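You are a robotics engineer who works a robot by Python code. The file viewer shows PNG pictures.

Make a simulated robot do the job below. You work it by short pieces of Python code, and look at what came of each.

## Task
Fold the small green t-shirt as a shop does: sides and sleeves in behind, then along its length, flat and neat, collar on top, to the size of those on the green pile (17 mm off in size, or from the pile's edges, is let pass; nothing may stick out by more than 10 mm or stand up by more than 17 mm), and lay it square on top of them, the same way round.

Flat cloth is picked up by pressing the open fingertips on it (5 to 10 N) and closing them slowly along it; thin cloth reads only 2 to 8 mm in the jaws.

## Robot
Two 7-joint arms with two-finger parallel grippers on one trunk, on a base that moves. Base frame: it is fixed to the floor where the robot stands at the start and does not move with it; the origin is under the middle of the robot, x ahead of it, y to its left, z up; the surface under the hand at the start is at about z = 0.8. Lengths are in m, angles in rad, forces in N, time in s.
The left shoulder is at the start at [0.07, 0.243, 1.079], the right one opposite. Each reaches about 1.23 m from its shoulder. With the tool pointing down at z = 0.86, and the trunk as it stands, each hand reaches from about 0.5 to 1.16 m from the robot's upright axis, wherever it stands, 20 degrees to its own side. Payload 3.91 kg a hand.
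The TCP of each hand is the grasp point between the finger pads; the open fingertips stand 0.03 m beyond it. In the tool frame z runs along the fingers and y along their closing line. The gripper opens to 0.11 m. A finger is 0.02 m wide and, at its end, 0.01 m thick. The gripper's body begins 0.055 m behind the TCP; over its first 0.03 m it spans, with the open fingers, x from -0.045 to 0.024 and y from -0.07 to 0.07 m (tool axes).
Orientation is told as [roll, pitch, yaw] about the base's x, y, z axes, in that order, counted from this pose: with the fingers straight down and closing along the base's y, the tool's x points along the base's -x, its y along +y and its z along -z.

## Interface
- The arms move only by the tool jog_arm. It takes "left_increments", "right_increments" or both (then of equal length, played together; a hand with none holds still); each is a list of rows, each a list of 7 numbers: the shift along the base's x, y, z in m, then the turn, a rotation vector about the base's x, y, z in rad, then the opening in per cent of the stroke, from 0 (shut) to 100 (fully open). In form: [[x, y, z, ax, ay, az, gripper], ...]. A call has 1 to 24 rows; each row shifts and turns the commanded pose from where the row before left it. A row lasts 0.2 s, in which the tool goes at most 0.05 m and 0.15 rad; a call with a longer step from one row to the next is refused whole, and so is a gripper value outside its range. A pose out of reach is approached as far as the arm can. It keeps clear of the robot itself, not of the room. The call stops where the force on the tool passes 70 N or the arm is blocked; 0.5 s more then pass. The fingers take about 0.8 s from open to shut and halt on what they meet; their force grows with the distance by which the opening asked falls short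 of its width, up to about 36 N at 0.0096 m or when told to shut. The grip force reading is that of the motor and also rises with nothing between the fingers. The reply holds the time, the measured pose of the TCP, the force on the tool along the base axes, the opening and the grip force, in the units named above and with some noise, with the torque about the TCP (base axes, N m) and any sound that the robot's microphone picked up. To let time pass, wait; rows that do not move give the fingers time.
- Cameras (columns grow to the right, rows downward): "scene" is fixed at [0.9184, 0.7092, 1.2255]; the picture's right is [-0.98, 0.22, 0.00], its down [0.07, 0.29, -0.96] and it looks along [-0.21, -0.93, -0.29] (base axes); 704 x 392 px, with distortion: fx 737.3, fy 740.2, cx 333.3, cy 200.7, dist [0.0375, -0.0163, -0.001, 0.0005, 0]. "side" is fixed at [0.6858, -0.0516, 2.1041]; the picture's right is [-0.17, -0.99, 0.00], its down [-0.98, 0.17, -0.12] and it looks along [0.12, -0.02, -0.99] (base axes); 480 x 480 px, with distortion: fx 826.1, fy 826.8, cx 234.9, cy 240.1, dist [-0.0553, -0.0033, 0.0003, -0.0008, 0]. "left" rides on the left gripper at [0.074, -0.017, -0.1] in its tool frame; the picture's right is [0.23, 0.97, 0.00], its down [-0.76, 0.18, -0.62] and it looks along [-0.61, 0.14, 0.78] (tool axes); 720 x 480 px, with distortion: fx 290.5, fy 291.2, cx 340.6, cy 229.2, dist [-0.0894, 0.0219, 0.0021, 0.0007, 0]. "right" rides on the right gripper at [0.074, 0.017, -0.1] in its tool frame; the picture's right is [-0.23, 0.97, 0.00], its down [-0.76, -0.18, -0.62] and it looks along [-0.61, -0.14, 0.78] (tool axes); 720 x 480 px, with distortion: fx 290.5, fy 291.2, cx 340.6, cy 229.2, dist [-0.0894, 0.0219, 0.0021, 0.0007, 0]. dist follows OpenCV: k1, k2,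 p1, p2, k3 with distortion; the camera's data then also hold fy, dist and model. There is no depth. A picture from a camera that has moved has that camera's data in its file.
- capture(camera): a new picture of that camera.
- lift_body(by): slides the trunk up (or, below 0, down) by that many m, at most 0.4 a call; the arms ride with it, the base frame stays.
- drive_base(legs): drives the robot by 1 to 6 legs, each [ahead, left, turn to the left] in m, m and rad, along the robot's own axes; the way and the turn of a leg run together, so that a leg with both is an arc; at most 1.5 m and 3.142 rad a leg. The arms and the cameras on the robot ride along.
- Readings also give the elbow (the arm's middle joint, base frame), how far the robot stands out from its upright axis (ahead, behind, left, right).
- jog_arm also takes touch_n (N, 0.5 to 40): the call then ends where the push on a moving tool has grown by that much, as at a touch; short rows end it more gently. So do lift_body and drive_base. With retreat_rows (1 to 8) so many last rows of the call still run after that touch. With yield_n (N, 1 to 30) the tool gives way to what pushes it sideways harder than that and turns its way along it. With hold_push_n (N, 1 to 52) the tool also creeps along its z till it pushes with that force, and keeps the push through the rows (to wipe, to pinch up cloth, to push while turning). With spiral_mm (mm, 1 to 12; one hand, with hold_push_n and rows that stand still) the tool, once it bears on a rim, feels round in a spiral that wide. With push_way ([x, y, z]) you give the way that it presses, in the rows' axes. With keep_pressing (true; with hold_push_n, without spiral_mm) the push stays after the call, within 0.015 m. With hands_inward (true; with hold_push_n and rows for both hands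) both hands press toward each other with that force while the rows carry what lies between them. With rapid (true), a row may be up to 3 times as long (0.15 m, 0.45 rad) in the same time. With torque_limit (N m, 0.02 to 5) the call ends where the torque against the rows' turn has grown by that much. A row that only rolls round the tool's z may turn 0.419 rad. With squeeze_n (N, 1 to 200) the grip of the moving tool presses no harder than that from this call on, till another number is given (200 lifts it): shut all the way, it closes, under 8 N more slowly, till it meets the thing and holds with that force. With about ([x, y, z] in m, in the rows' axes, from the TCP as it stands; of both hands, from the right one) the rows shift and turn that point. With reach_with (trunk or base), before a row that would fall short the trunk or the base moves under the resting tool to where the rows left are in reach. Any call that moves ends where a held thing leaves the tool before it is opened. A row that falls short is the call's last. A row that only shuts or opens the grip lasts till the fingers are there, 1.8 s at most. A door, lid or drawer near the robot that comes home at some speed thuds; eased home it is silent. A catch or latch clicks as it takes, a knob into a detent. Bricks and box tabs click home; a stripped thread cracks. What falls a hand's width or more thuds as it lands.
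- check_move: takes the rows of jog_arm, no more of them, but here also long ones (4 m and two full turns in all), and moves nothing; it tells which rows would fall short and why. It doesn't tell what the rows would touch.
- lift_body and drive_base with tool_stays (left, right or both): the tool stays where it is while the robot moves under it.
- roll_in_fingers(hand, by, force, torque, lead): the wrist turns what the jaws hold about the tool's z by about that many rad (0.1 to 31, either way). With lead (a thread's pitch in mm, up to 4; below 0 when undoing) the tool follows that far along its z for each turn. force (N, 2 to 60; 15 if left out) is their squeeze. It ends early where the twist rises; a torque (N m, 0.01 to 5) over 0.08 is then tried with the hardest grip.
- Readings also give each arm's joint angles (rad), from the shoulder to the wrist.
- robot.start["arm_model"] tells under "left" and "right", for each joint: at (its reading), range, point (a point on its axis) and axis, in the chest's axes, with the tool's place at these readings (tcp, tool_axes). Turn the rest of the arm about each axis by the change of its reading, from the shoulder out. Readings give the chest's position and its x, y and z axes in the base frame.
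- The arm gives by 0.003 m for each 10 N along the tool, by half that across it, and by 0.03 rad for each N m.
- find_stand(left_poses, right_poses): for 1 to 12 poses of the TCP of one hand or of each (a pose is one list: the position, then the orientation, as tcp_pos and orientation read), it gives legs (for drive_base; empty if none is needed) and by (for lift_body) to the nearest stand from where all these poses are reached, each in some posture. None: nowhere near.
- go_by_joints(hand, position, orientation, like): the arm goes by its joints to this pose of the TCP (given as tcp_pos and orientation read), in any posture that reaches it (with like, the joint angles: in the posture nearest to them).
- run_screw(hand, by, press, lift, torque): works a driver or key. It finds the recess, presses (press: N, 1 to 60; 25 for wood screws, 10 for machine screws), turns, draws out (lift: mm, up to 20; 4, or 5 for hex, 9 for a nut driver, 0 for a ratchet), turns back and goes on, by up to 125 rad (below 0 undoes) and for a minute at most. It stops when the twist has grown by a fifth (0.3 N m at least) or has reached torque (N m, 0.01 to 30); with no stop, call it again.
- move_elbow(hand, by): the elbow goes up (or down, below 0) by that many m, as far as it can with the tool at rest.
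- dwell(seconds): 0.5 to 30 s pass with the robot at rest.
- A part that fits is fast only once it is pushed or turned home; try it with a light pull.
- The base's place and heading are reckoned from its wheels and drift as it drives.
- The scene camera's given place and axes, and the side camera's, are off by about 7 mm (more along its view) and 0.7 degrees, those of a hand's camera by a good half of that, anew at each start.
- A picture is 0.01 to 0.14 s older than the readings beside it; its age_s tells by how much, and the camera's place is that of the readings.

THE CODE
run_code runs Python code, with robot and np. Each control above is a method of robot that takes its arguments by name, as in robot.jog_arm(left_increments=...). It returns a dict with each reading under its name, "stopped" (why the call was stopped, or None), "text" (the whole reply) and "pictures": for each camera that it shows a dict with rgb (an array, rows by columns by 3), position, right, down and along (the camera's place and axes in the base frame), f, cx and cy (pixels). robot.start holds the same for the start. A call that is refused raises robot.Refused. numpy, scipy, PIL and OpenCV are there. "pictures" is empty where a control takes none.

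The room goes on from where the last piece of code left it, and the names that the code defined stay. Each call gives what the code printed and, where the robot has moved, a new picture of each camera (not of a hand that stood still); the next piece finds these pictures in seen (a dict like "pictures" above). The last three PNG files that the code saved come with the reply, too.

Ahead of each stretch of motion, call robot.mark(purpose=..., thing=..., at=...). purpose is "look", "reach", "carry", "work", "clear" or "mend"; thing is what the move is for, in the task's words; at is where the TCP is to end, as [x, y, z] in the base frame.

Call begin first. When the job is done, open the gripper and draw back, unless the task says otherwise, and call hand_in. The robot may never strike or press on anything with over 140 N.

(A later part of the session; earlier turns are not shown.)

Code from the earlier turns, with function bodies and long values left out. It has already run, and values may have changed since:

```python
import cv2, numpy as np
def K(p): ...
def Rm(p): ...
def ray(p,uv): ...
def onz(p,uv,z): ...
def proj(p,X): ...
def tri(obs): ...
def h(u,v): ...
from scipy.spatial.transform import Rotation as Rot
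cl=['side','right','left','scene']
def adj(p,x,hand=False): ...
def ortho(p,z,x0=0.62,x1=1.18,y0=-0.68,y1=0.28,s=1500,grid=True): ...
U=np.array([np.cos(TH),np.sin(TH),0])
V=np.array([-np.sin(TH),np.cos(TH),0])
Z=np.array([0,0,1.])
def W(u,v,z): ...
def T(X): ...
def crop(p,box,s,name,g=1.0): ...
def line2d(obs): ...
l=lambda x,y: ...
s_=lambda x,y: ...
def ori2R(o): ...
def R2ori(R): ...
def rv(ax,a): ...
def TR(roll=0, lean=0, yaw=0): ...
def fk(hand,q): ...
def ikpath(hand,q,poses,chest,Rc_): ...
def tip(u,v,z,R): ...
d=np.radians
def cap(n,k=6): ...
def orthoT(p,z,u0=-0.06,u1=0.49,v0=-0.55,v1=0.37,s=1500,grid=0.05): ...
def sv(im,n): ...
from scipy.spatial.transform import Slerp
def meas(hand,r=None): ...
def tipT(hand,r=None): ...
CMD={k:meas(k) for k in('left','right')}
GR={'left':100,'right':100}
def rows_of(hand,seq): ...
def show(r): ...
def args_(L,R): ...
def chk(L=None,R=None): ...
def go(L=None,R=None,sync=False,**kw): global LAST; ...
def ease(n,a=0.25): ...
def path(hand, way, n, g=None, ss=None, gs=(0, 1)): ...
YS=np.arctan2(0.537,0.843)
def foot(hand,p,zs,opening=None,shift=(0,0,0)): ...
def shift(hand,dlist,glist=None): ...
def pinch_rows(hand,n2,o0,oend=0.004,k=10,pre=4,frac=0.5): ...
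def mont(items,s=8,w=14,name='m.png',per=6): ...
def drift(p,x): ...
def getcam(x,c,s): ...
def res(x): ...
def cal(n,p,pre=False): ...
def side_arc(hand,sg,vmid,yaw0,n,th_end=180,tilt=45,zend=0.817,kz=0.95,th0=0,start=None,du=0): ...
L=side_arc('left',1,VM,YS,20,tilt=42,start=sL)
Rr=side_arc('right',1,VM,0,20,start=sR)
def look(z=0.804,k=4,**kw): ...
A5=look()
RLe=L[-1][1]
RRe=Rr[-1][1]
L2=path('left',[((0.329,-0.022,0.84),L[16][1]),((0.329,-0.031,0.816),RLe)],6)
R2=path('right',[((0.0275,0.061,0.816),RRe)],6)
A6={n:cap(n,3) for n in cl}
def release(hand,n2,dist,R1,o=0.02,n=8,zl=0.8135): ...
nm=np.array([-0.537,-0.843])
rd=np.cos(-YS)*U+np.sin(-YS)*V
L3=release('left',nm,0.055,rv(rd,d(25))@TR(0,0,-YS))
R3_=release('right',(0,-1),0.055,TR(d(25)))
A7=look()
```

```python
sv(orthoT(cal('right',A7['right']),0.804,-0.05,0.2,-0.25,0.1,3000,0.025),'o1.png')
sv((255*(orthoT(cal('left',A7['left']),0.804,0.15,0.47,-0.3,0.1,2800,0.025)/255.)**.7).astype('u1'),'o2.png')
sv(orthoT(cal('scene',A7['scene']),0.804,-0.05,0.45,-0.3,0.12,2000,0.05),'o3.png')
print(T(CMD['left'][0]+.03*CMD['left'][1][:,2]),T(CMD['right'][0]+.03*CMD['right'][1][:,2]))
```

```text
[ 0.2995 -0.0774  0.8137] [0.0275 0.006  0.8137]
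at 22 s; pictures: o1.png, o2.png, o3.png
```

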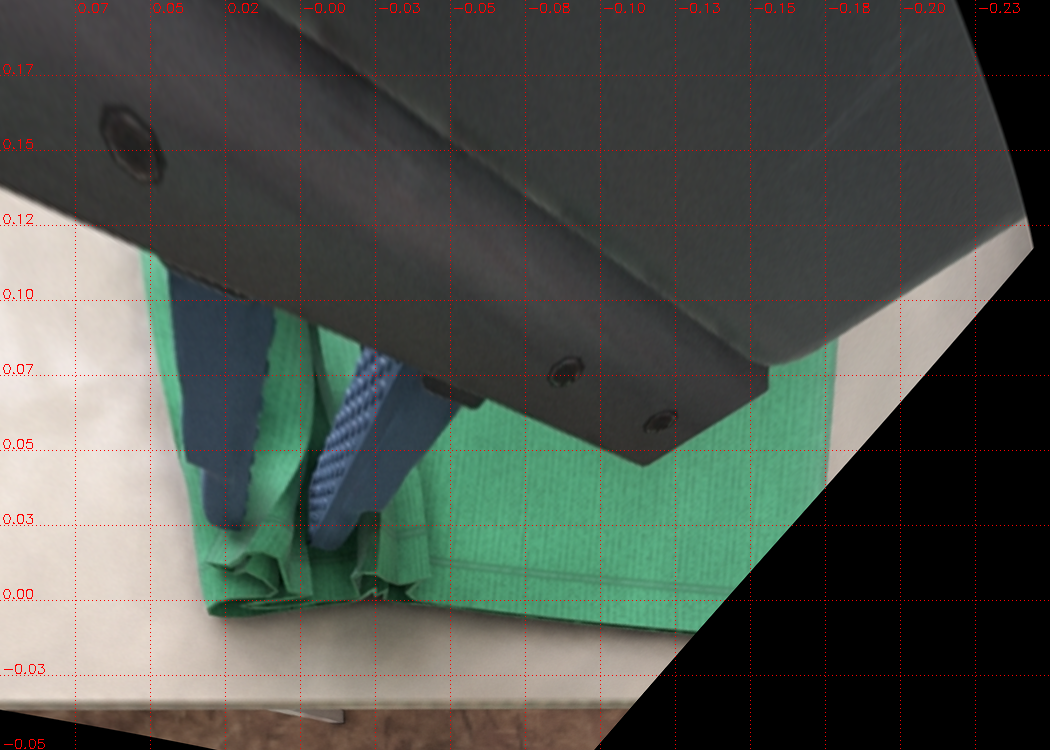

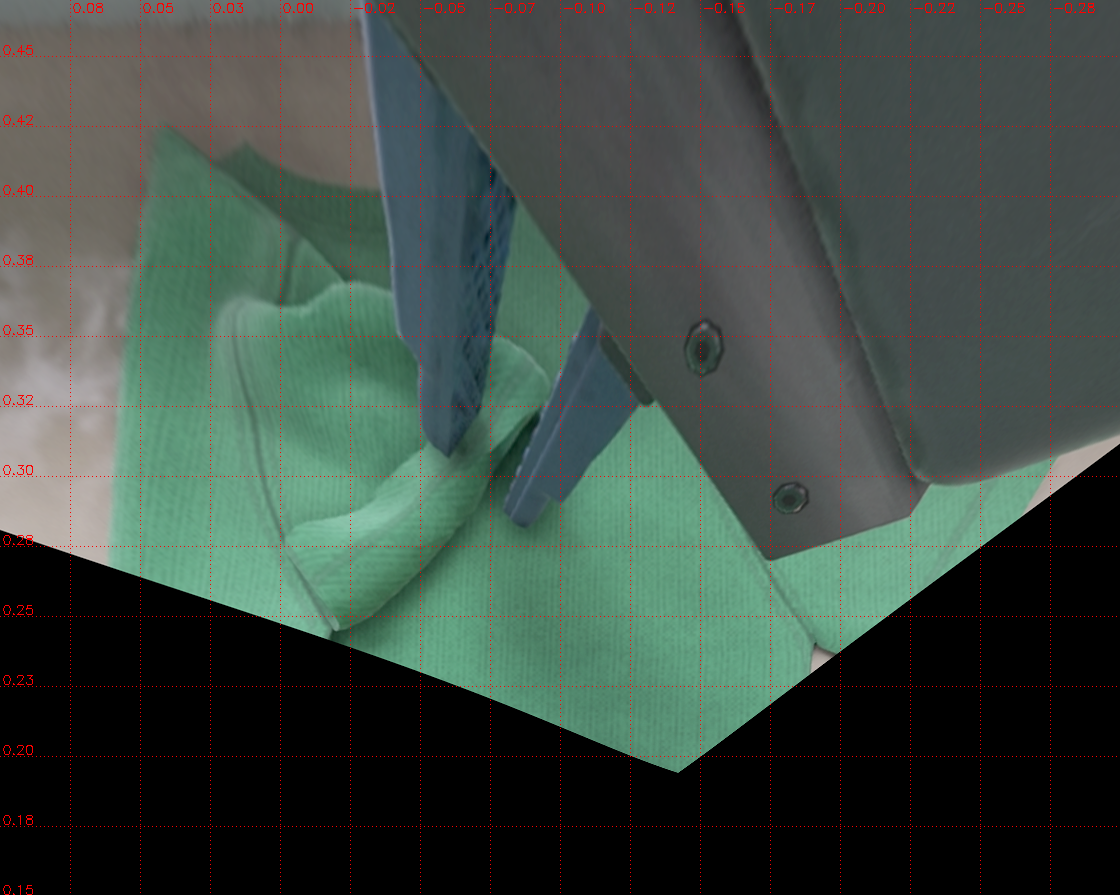

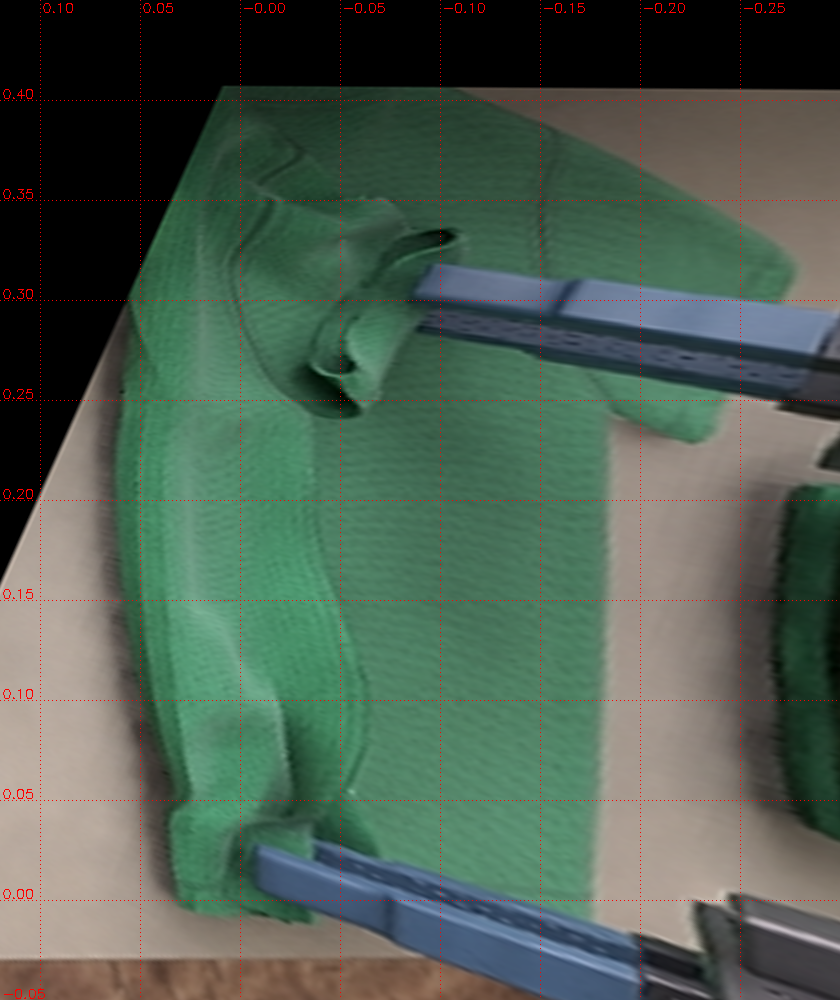

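```python
n=8;e=np.diff(np.r_[0,ease(n)])
L4=shift('left',[(0,0.022*x,-0.0005*(i==0)) for i,x in enumerate(e)]);R4=shift('right',[(-0.014*x,0.056*x,0) for x in e])
robot.mark(purpose='mend',thing='draw the bunched hem of the t-shirt flat',at=list(R4[-1][0]))
r=go(L4,R4)
A8=look();crop(A8['scene'],(0,240,440,392),4,'c1.png',0.8)
sv(orthoT(cal('right',A8['right']),0.804,-0.05,0.2,-0.22,0.13,3000,0.025),'o2.png')
```

```text
left tip [ 0.2998 -0.0546  0.811 ] ori [0.431, -0.002, -0.382] F [-1.5, -1.5, 2.5] open 0.0195 grip 0.0 q [1.747, 0.318, -1.951, 1.433, 1.395, -1.484, 0.545]
right tip [0.0132 0.0626 0.811 ] ori [0.438, 0.002, 0.192] F [0.6, 0.2, 1.7] open 0.0198 grip 0.1 q [1.665, 0.372, -1.792, 1.951, -1.573, 0.927, -1.559]
stopped: None t 23.8 base [0.1177, -0.3656, 0.199]
["left joints allow a turn about the tool's z of: [3.491, -2.443]", "right joints allow a turn about the tool's z of: [4.538, -1.396]"]
at 24 s; pictures: scene, right, left, side, o1.png, c1.png, o2.png
```

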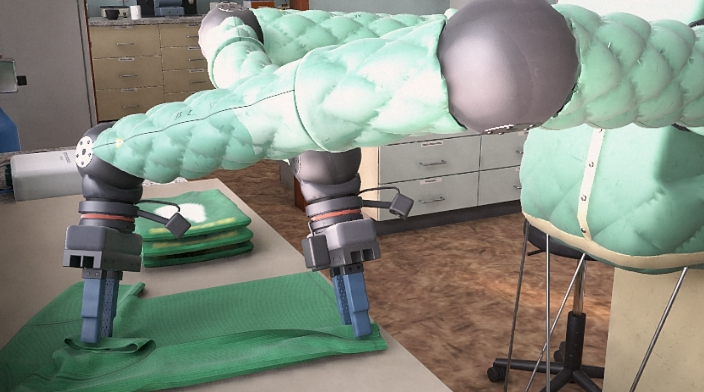

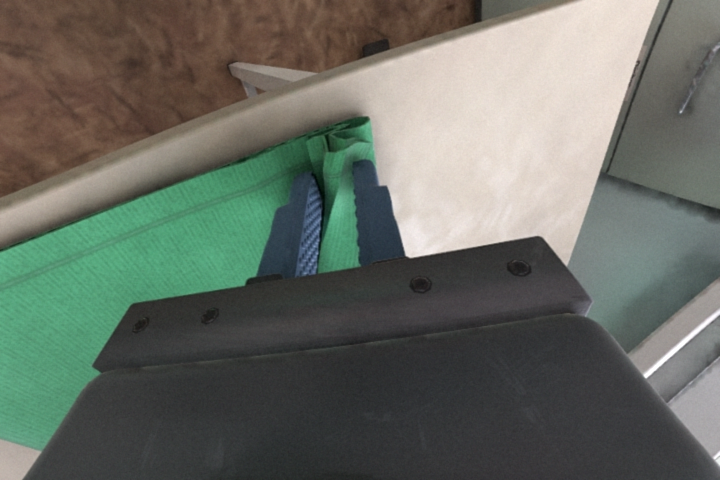

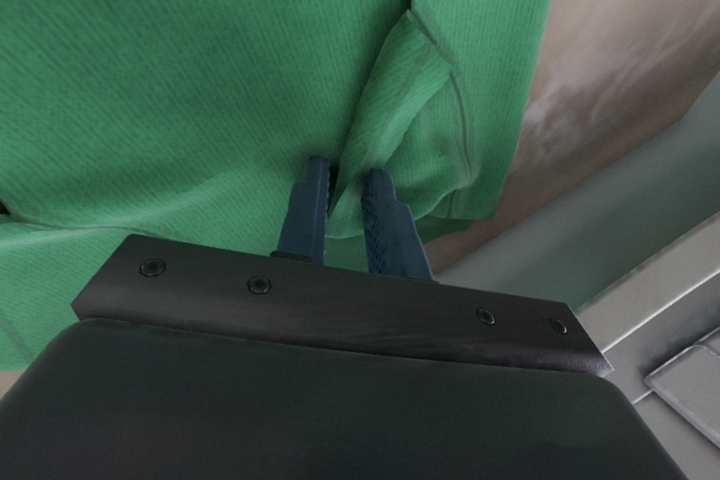

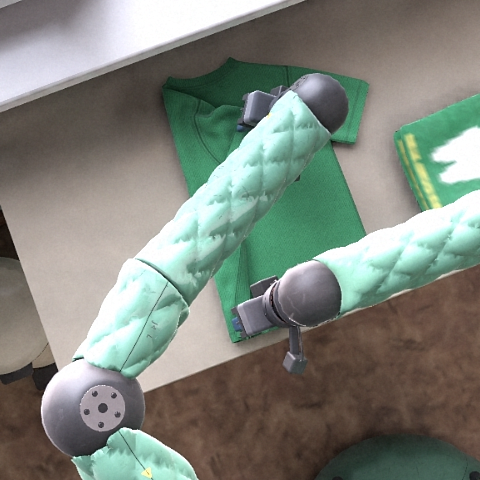

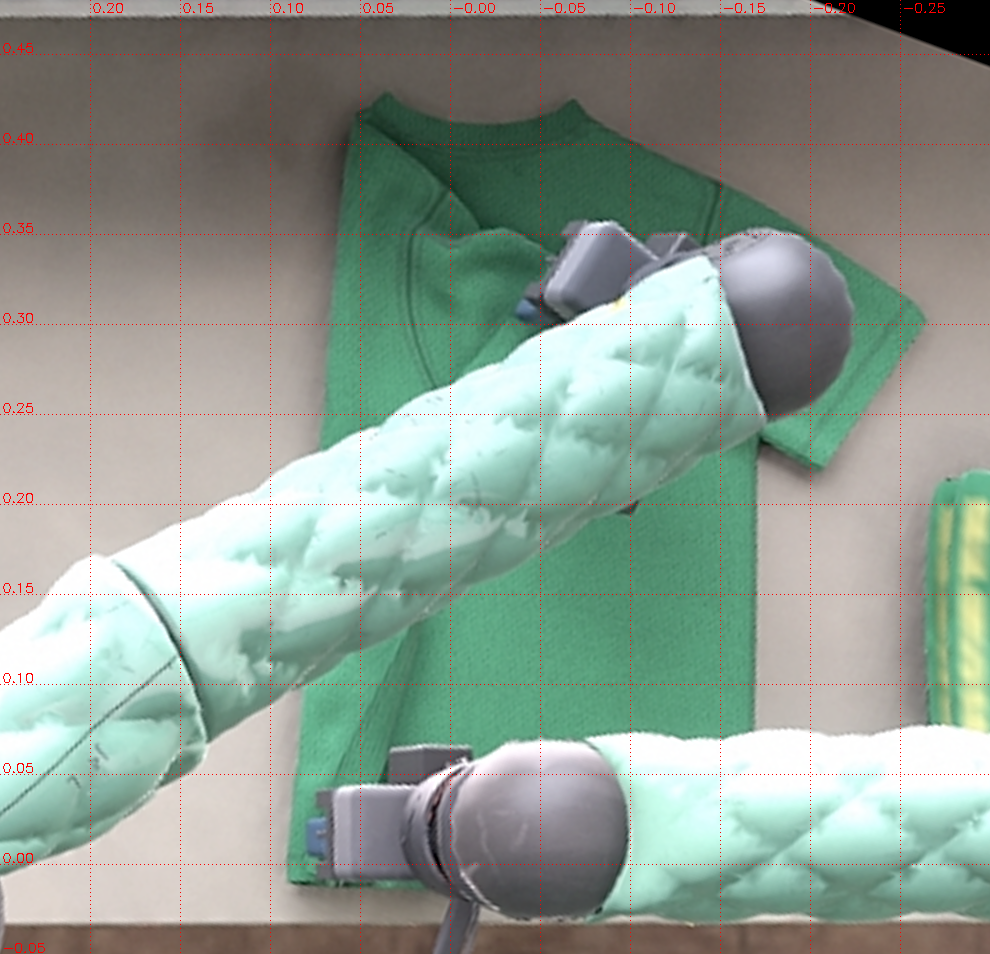

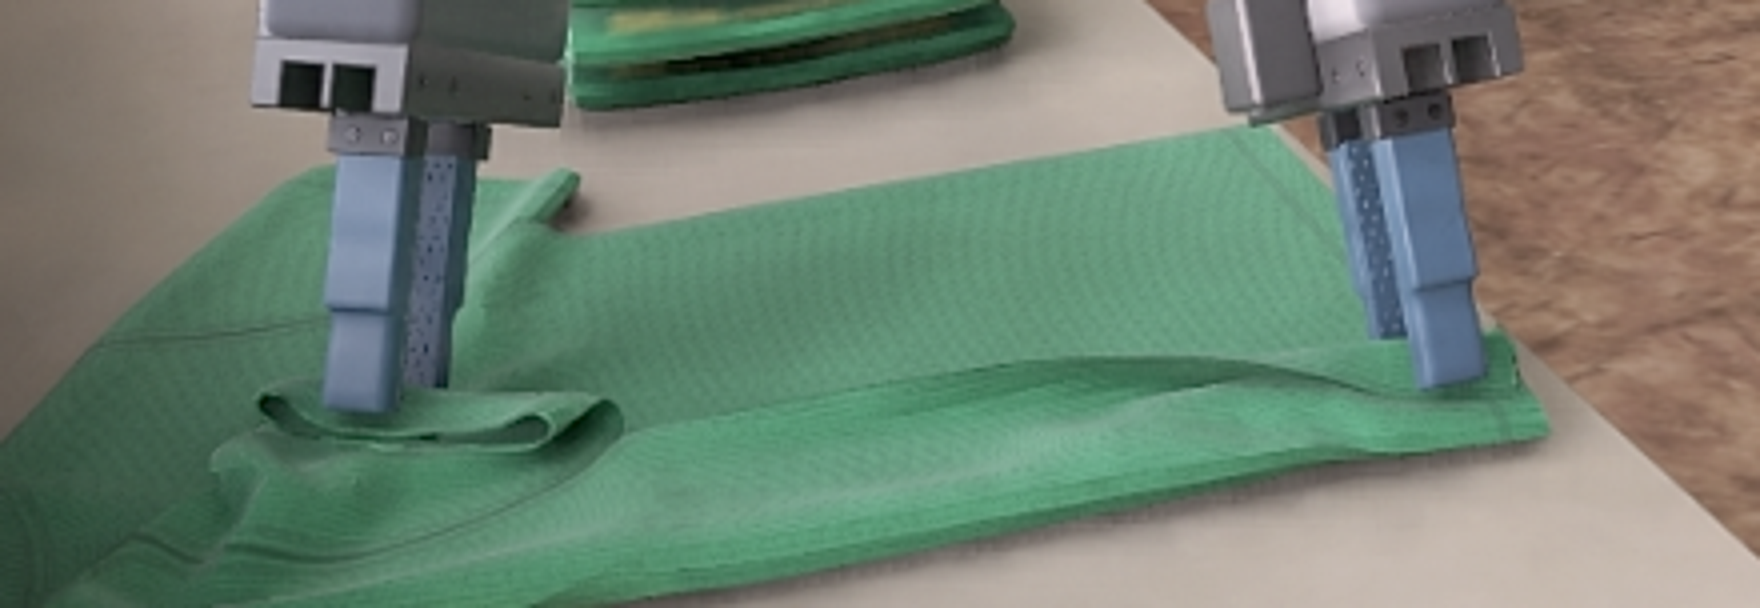

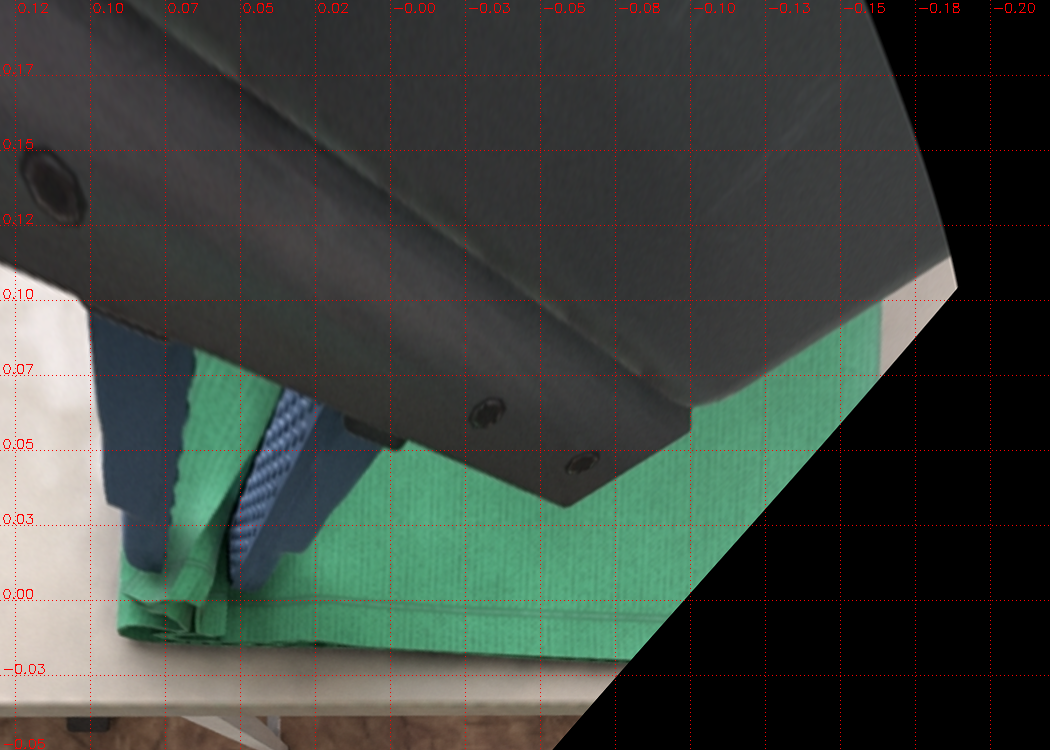

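```python
for k in('left','right'): CMD[k]=(CMD[k][0]-0.003*Z,CMD[k][1])
def fin(hand,sg,o=None,pose=None):
    p,R=pose or CMD[hand];o=o or GR[hand]*0.0011;return T(p+R@np.array([0,sg*o/2,0.03]))
def byfinger(t,R,sg,o): return W(*t)-R@np.array([0,sg*o/2,0.03])
def brush(hand,sg,n2,dist,R1,z1,n=8,up=3):
    o=GR[hand]*0.0011;t0=fin(hand,sg);Rp=CMD[hand][1];sl=Slerp([0,1],Rot.from_matrix([Rp,R1]));out=[]
    for i in range(4):
        R=sl((i+1)/4).as_matrix();out.append((byfinger(t0+np.array([0,0,0.0005]),R,sg,o),R,GR[hand]))
    for i in range(n):
        f=(i+1)/n;t=np.array([t0[0]+n2[0]*dist*f,t0[1]+n2[1]*dist*f,t0[2]+(z1-t0[2])*min(1,2*f)]);out.append((byfinger(t,R1,sg,o),R1,GR[hand]))
    for i in range(up):
        t=t+np.array([n2[0]*0.008,n2[1]*0.008,0.012]);out.append((byfinger(t,R1,sg,o),R1,GR[hand]))
    return out
print(fin('left',1),fin('left',-1),fin('right',1),fin('right',-1))
L5=brush('left',1,nm,0.06,rv(rd,d(-5))@TR(0,0,-YS),0.812);R5=brush('right',1,(0,-1),0.06,TR(d(-5)),0.8115)
robot.mark(purpose='work',thing='smooth the folded left side and sleeve flat',at=list(L5[-1][0]))
r=go(L5,R5)
A9=look();crop(A9['scene'],(0,240,440,392),4,'c1.png',0.8)
```

```text
[ 0.3043 -0.0477  0.8145] [ 0.2946 -0.063   0.806 ] [0.0135 0.0711 0.815 ] [0.0135 0.0529 0.8065]
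left tip [ 0.2533 -0.1269  0.8492] ori [-0.087, -0.005, -0.38] F [0.5, 0.2, -0.1] open 0.0198 grip 0.1 q [1.663, 0.379, -1.714, 1.422, 1.74, -1.429, 0.44]
right tip [ 0.0121 -0.0231  0.8476] ori [-0.082, 0.007, 0.192] F [0.0, -0.2, 0.0] open 0.0198 grip 0.1 q [1.862, 0.298, -1.892, 1.927, -1.384, 1.344, -1.576]
stopped: None t 28.3 base [0.1177, -0.3656, 0.199]
["left joints allow a turn about the tool's z of: [3.316, -2.618]", "right joints allow a turn about the tool's z of: [5.061, -1.396]"]
at 28 s; pictures: scene, right, left, side, o1.png, c1.png
```

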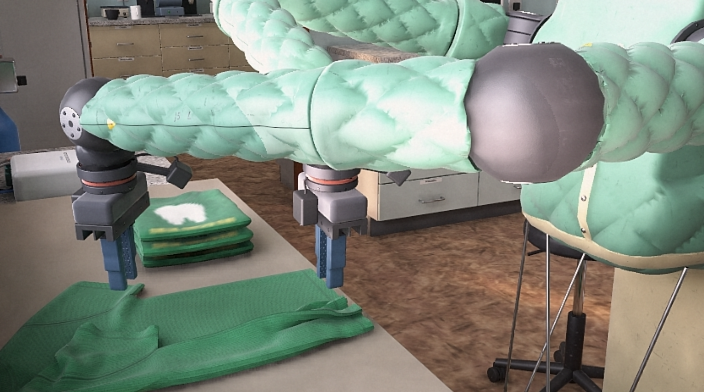

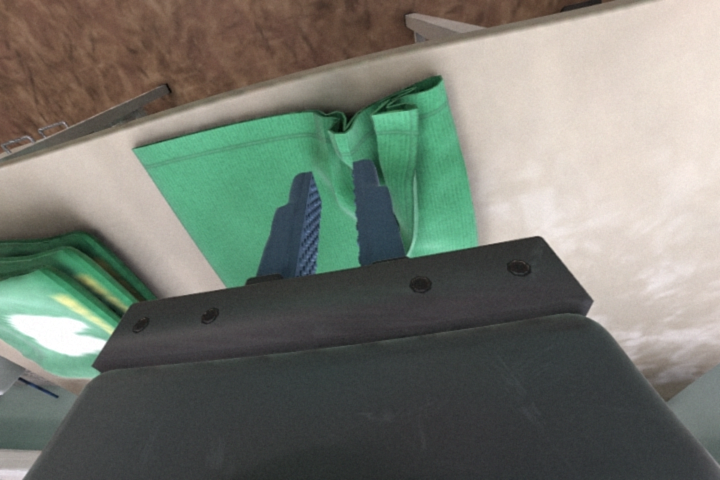

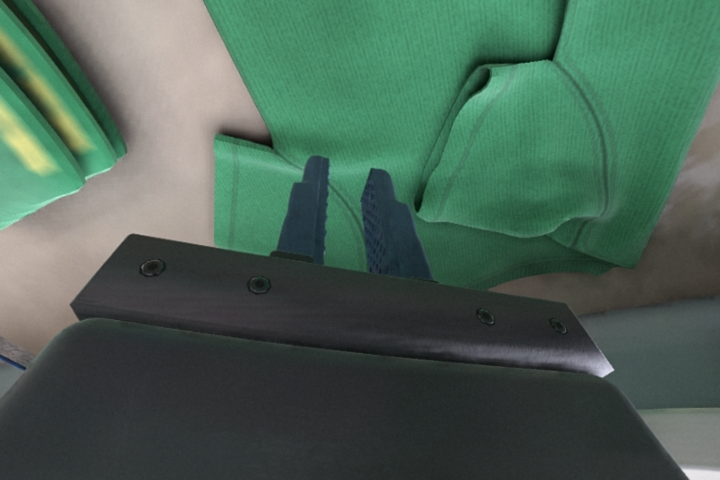

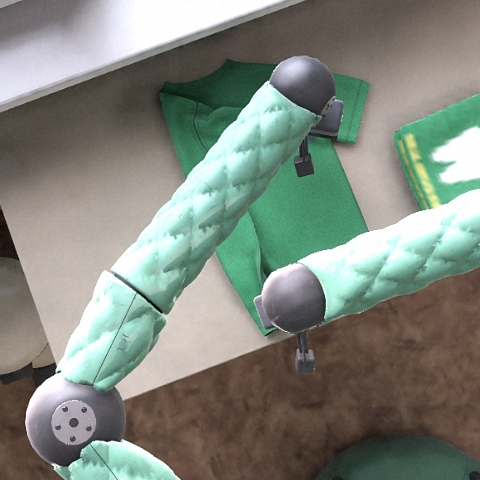

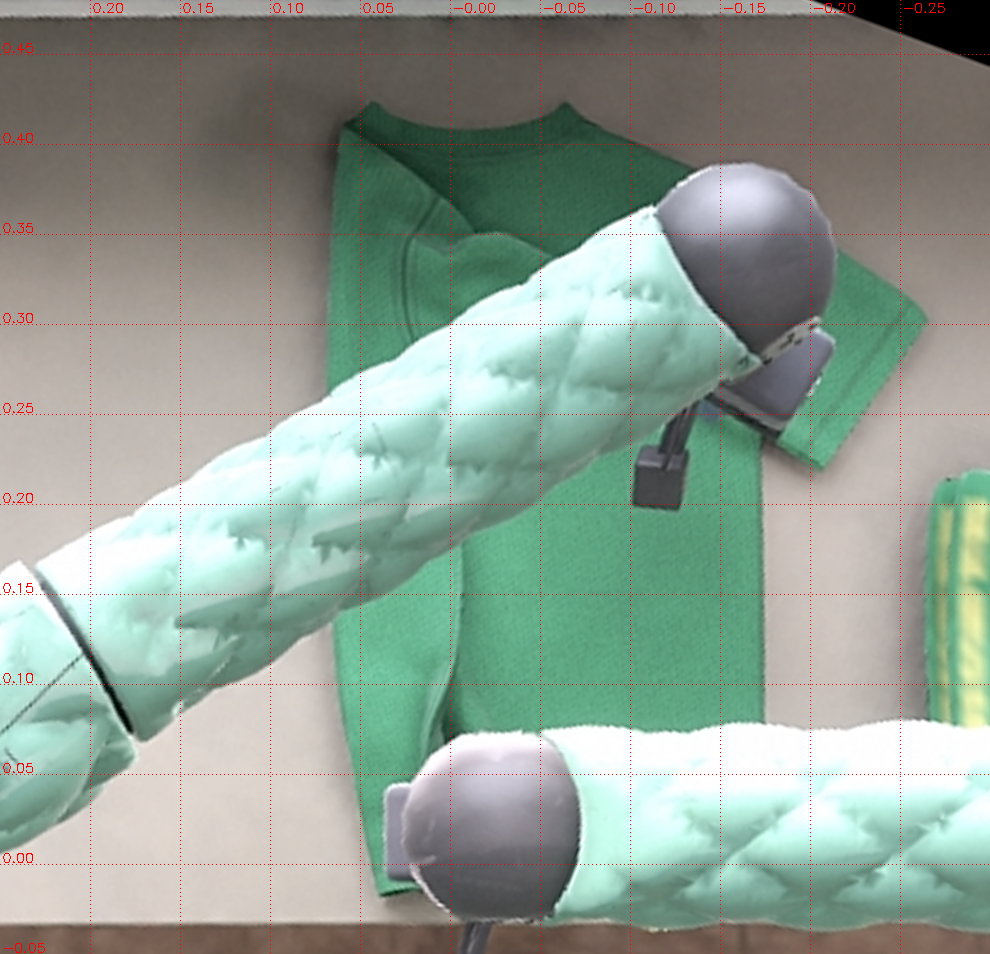

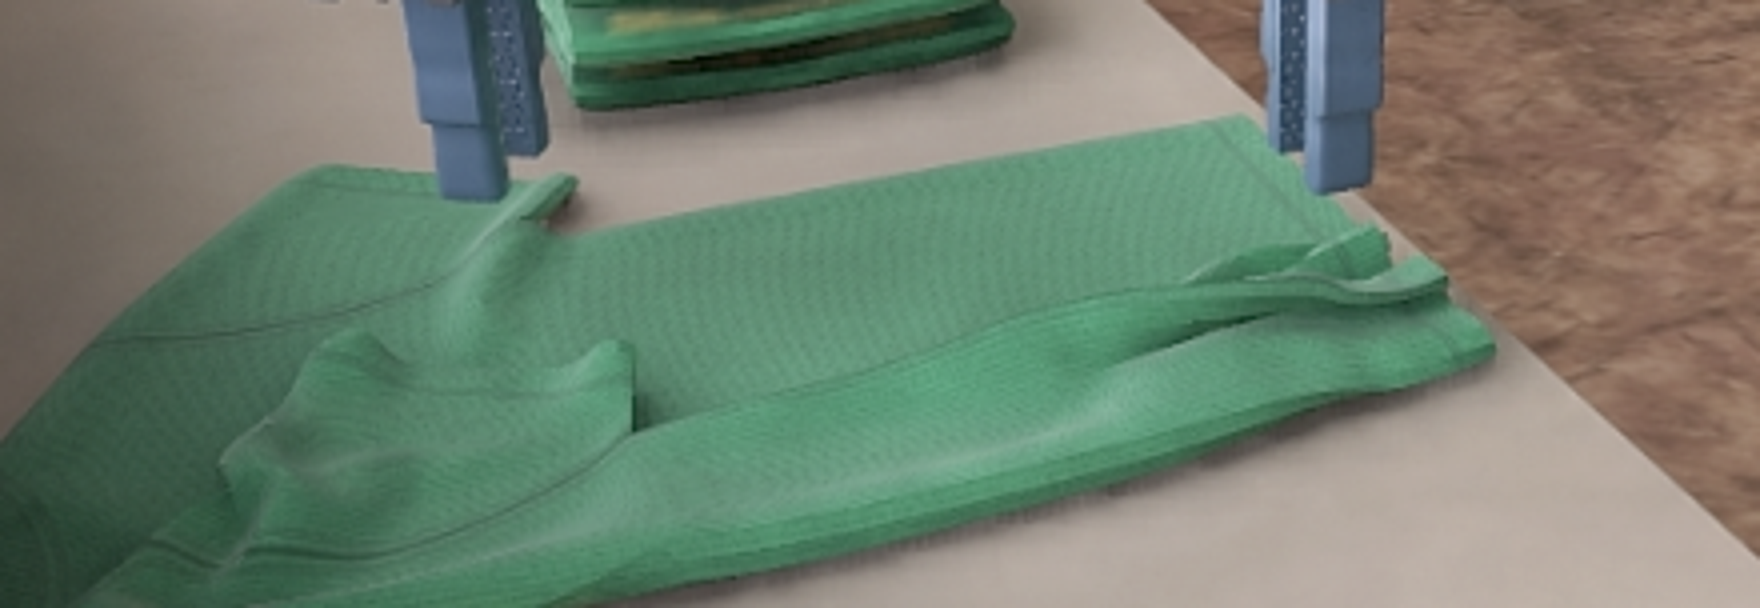

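```python
crop(A9['right'],(280,50,500,270),5,'c1.png',0.9)
sv(orthoT(cal('right',A9['right']),0.806,-0.05,0.15,-0.2,0.1,3600,0.02),'o2.png')
sv((255*(orthoT(cal('left',A9['left']),0.806,0.15,0.47,-0.3,0.1,2800,0.02)/255.)**.7).astype('u1'),'o3.png')
```

```text
at 28 s; pictures: c1.png, o2.png, o3.png
```

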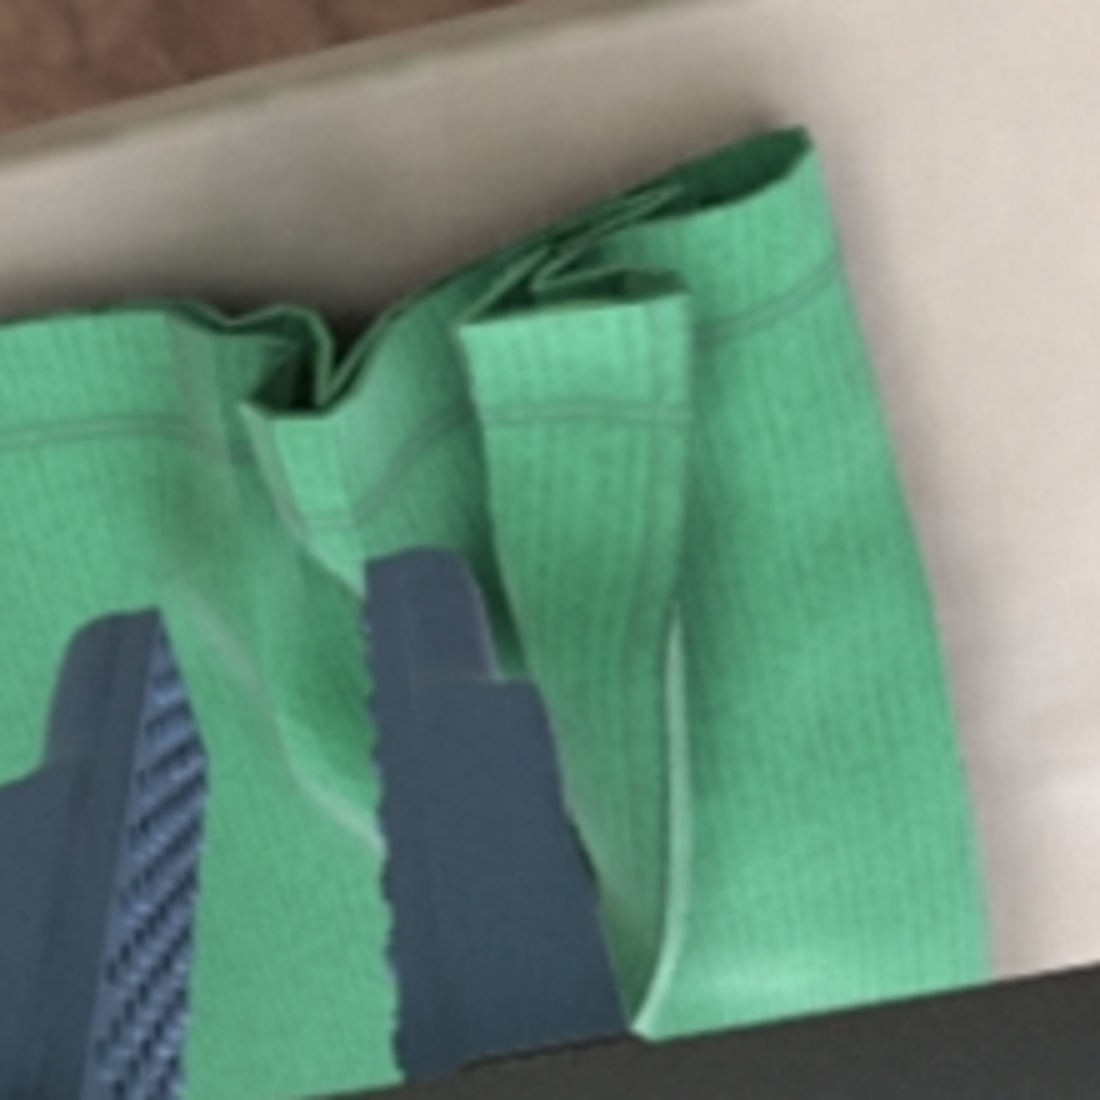

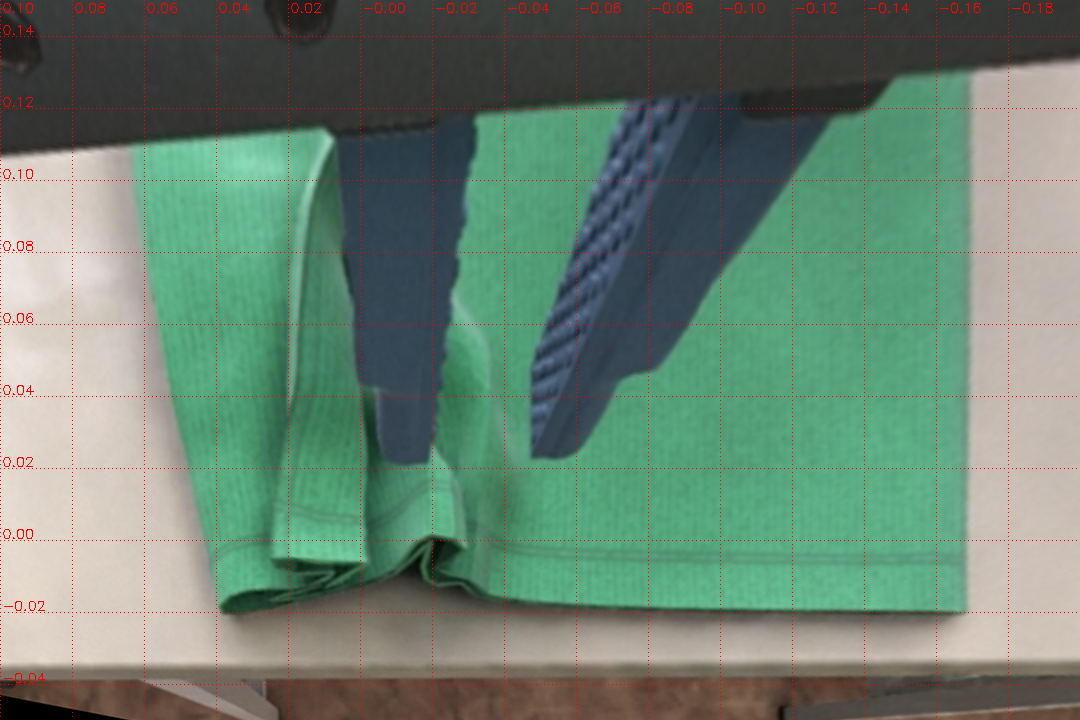

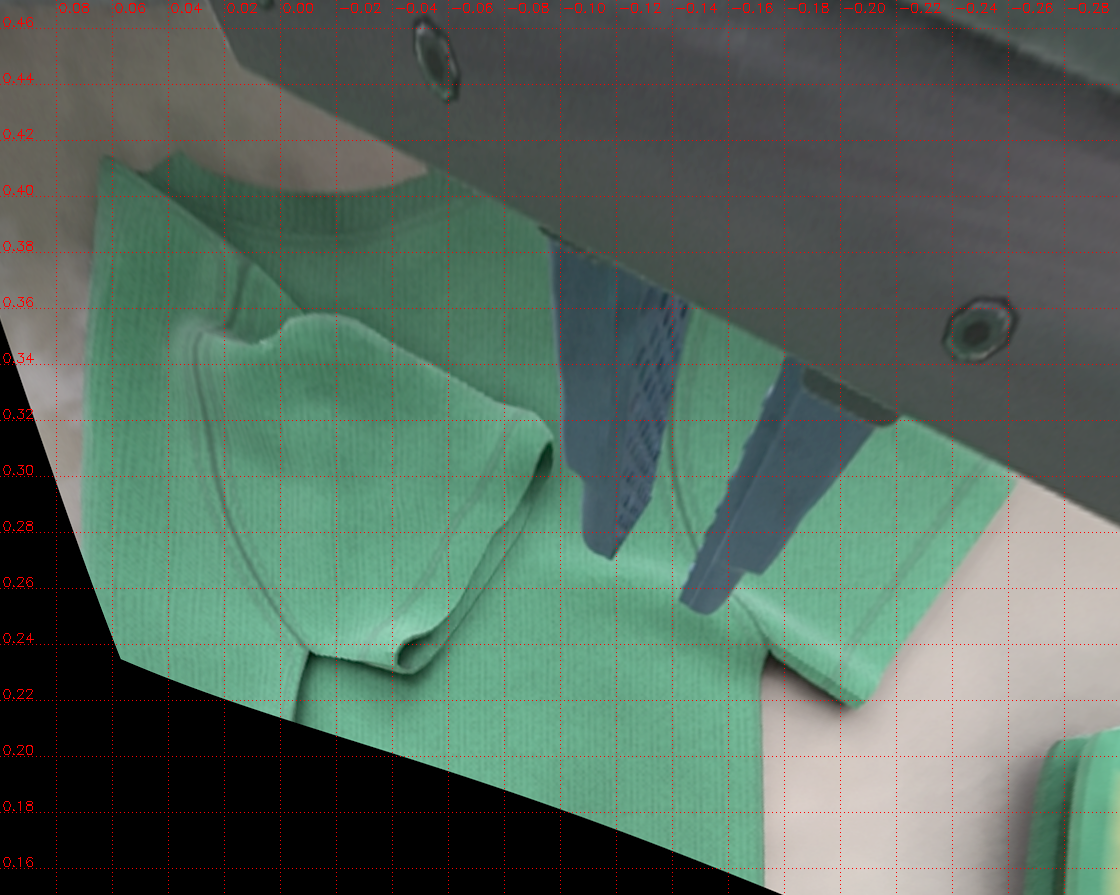

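```python
Rr=path('right',[((0.028,0.03,0.84),TR(d(-12))),((0.03,0.033,0.822),TR(d(-12)))],7,0,gs=(0,0.6))
YR=-d(35.5)
L=path('left',[((0.285,-0.225,0.845),TR(0,0,YR))],7,0.024/0.0011)
robot.mark(purpose='mend',thing='spread the bunched hem of the t-shirt flat',at=list(Rr[-1][0]-0.016*Z))
r=go(L,Rr)
A10={n:cap(n,3) for n in('left','right')}
sv(np.hstack([foot(n,cal(n,A10[n]),[(None,(255,255,0)),(0.806,(255,0,0))])[:600,400:1000] for n in('left','right')]),'o1.png')
```

```text
left tip [ 0.284  -0.2252  0.8452] ori [-0.002, -0.007, -0.431] F [0.1, 0.1, 0.0] open 0.0228 grip 0.1 q [1.733, 0.154, -1.848, 1.225, 1.801, -1.379, 0.396]
right tip [0.0285 0.0326 0.8218] ori [-0.208, 0.007, 0.189] F [0.0, -0.4, 0.0] open 0.0 grip 27.9 q [1.834, 0.134, -1.916, 1.768, -1.367, 1.431, -1.574]
stopped: None t 30.4 base [0.1177, -0.3655, 0.199]
["left joints allow a turn about the tool's z of: [1.047, -2.793]", "right joints allow a turn about the tool's z of: [3.84, -1.396]"]
at 30 s; pictures: scene, right, left, side, o1.png
```

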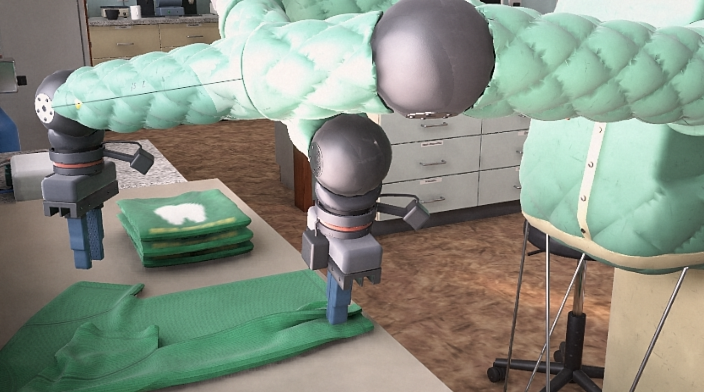

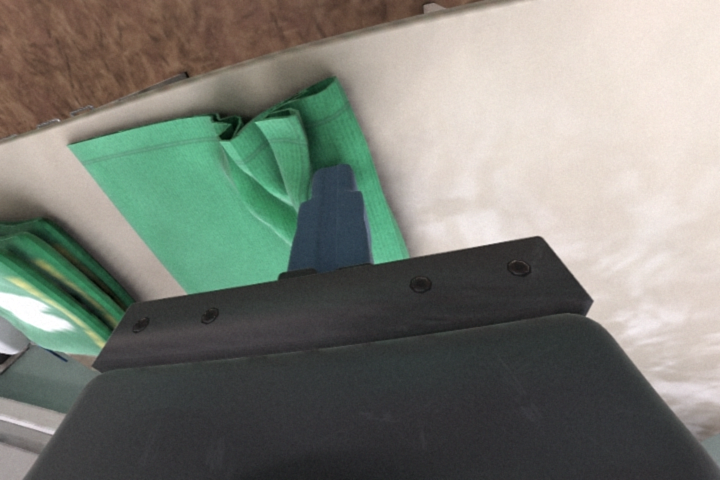

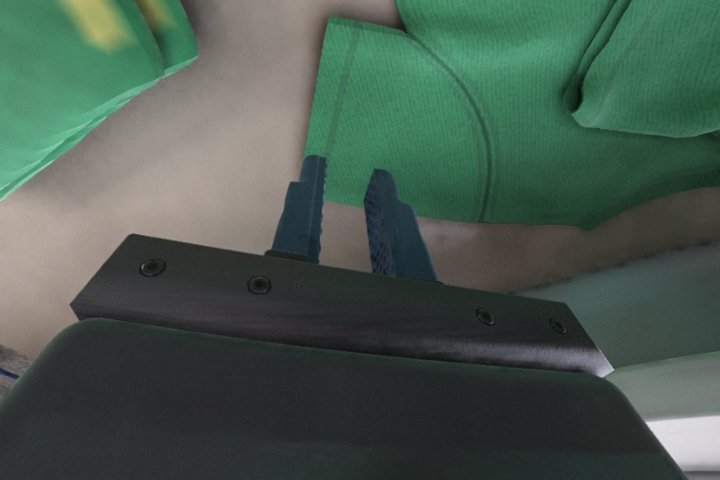

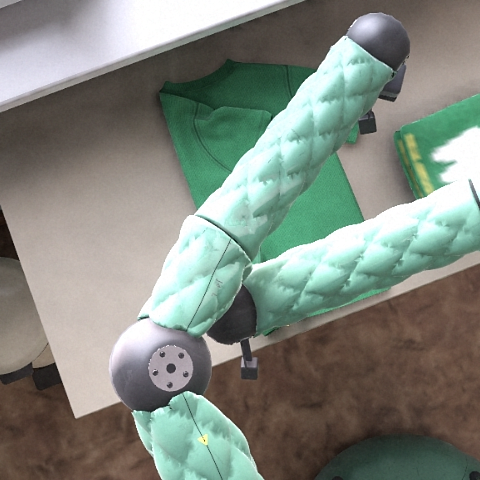

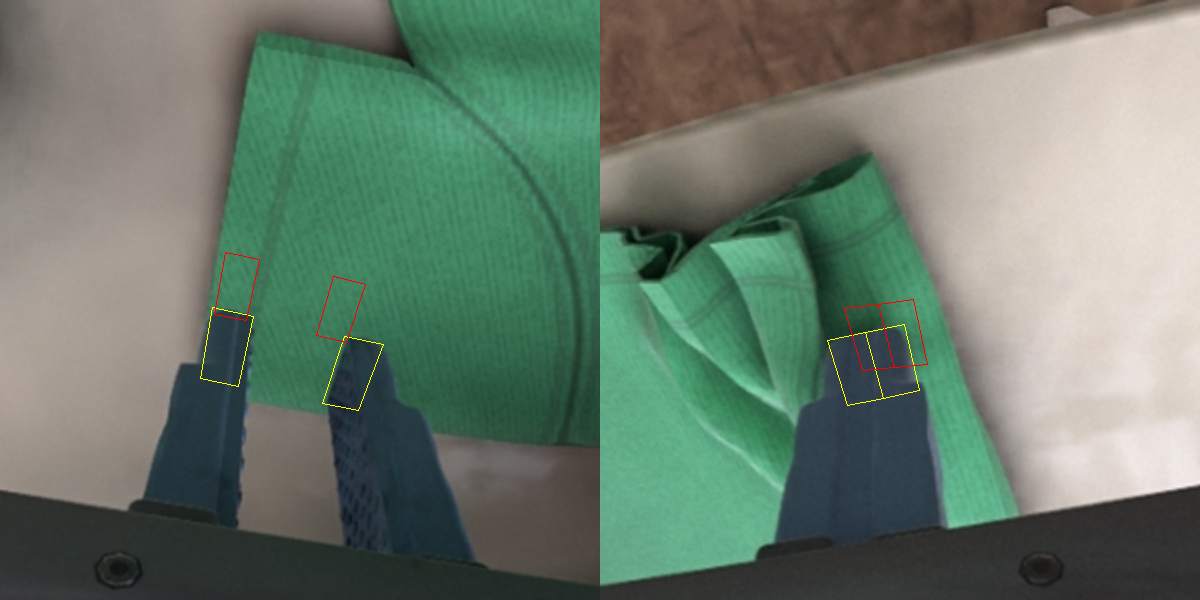

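```python
r=go(None,shift('right',[(0,0,-0.005)]*2+[(0,0,-0.003)]*3),touch_n=2.5)
a0=fin('right',1,1e-9);print(a0)
n=10;out=[]
for s in ease(n):
    o=0.066*s;ro=-np.arcsin((0.002+0.003*s)/(o+0.01));R=TR(ro)
    z=a0[2]-0.0005-0.008*(np.sin(d(12))+np.sin(ro))
    out.append((byfinger((a0[0],a0[1]+0.043*s,z),R,1,o),R,o/0.0011))
r=go(None,out)
A11={n:cap(n,3) for n in cl};crop(A11['scene'],(0,240,440,392),4,'c1.png',0.8)
sv(orthoT(cal('right',A11['right']),0.806,-0.05,0.15,-0.2,0.12,3600,0.02),'o2.png')
```

```text
left tip [ 0.2841 -0.2253  0.8448] ori [-0.002, -0.007, -0.431] F [0.2, 0.1, 0.0] open 0.0228 grip 0.0 q [1.733, 0.154, -1.848, 1.225, 1.801, -1.379, 0.396]
right tip [0.0286 0.0327 0.8052] ori [-0.206, 0.007, 0.189] F [0.1, -0.4, 2.6] open 0.0 grip 27.7 q [1.815, 0.129, -1.929, 1.765, -1.388, 1.419, -1.569]
stopped: stopped in row 5 (right hand): the force on the tool changed by as much as was asked; the commanded pose now lies on the row's line, as far along as the tool got t 32.2 base [0.1177, -0.3656, 0.199]
["right joints allow a turn about the tool's z of: [4.887, -1.396]", "stopped in row 5 (right hand): the force on the tool changed by as much as was asked; the commanded pose now lies on the row's line, as far along as the tool got"]
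[0.0286 0.0327 0.8052]
left tip [ 0.284  -0.2255  0.845 ] ori [-0.002, -0.007, -0.431] F [0.2, 0.0, -0.1] open 0.0228 grip 0.0 q [1.733, 0.154, -1.848, 1.227, 1.801, -1.379, 0.396]
right tip [0.0286 0.0429 0.8054] ori [-0.065, -0.003, 0.188] F [0.1, -0.1, 0.4] open 0.0667 grip 0.0 q [1.789, 0.18, -1.892, 1.803, -1.433, 1.316, -1.56]
stopped: None t 34.7 base [0.1177, -0.3656, 0.199]
["right joints allow a turn about the tool's z of: [5.061, -1.396]"]
at 35 s; pictures: scene, right, side, c1.png, o2.png
```

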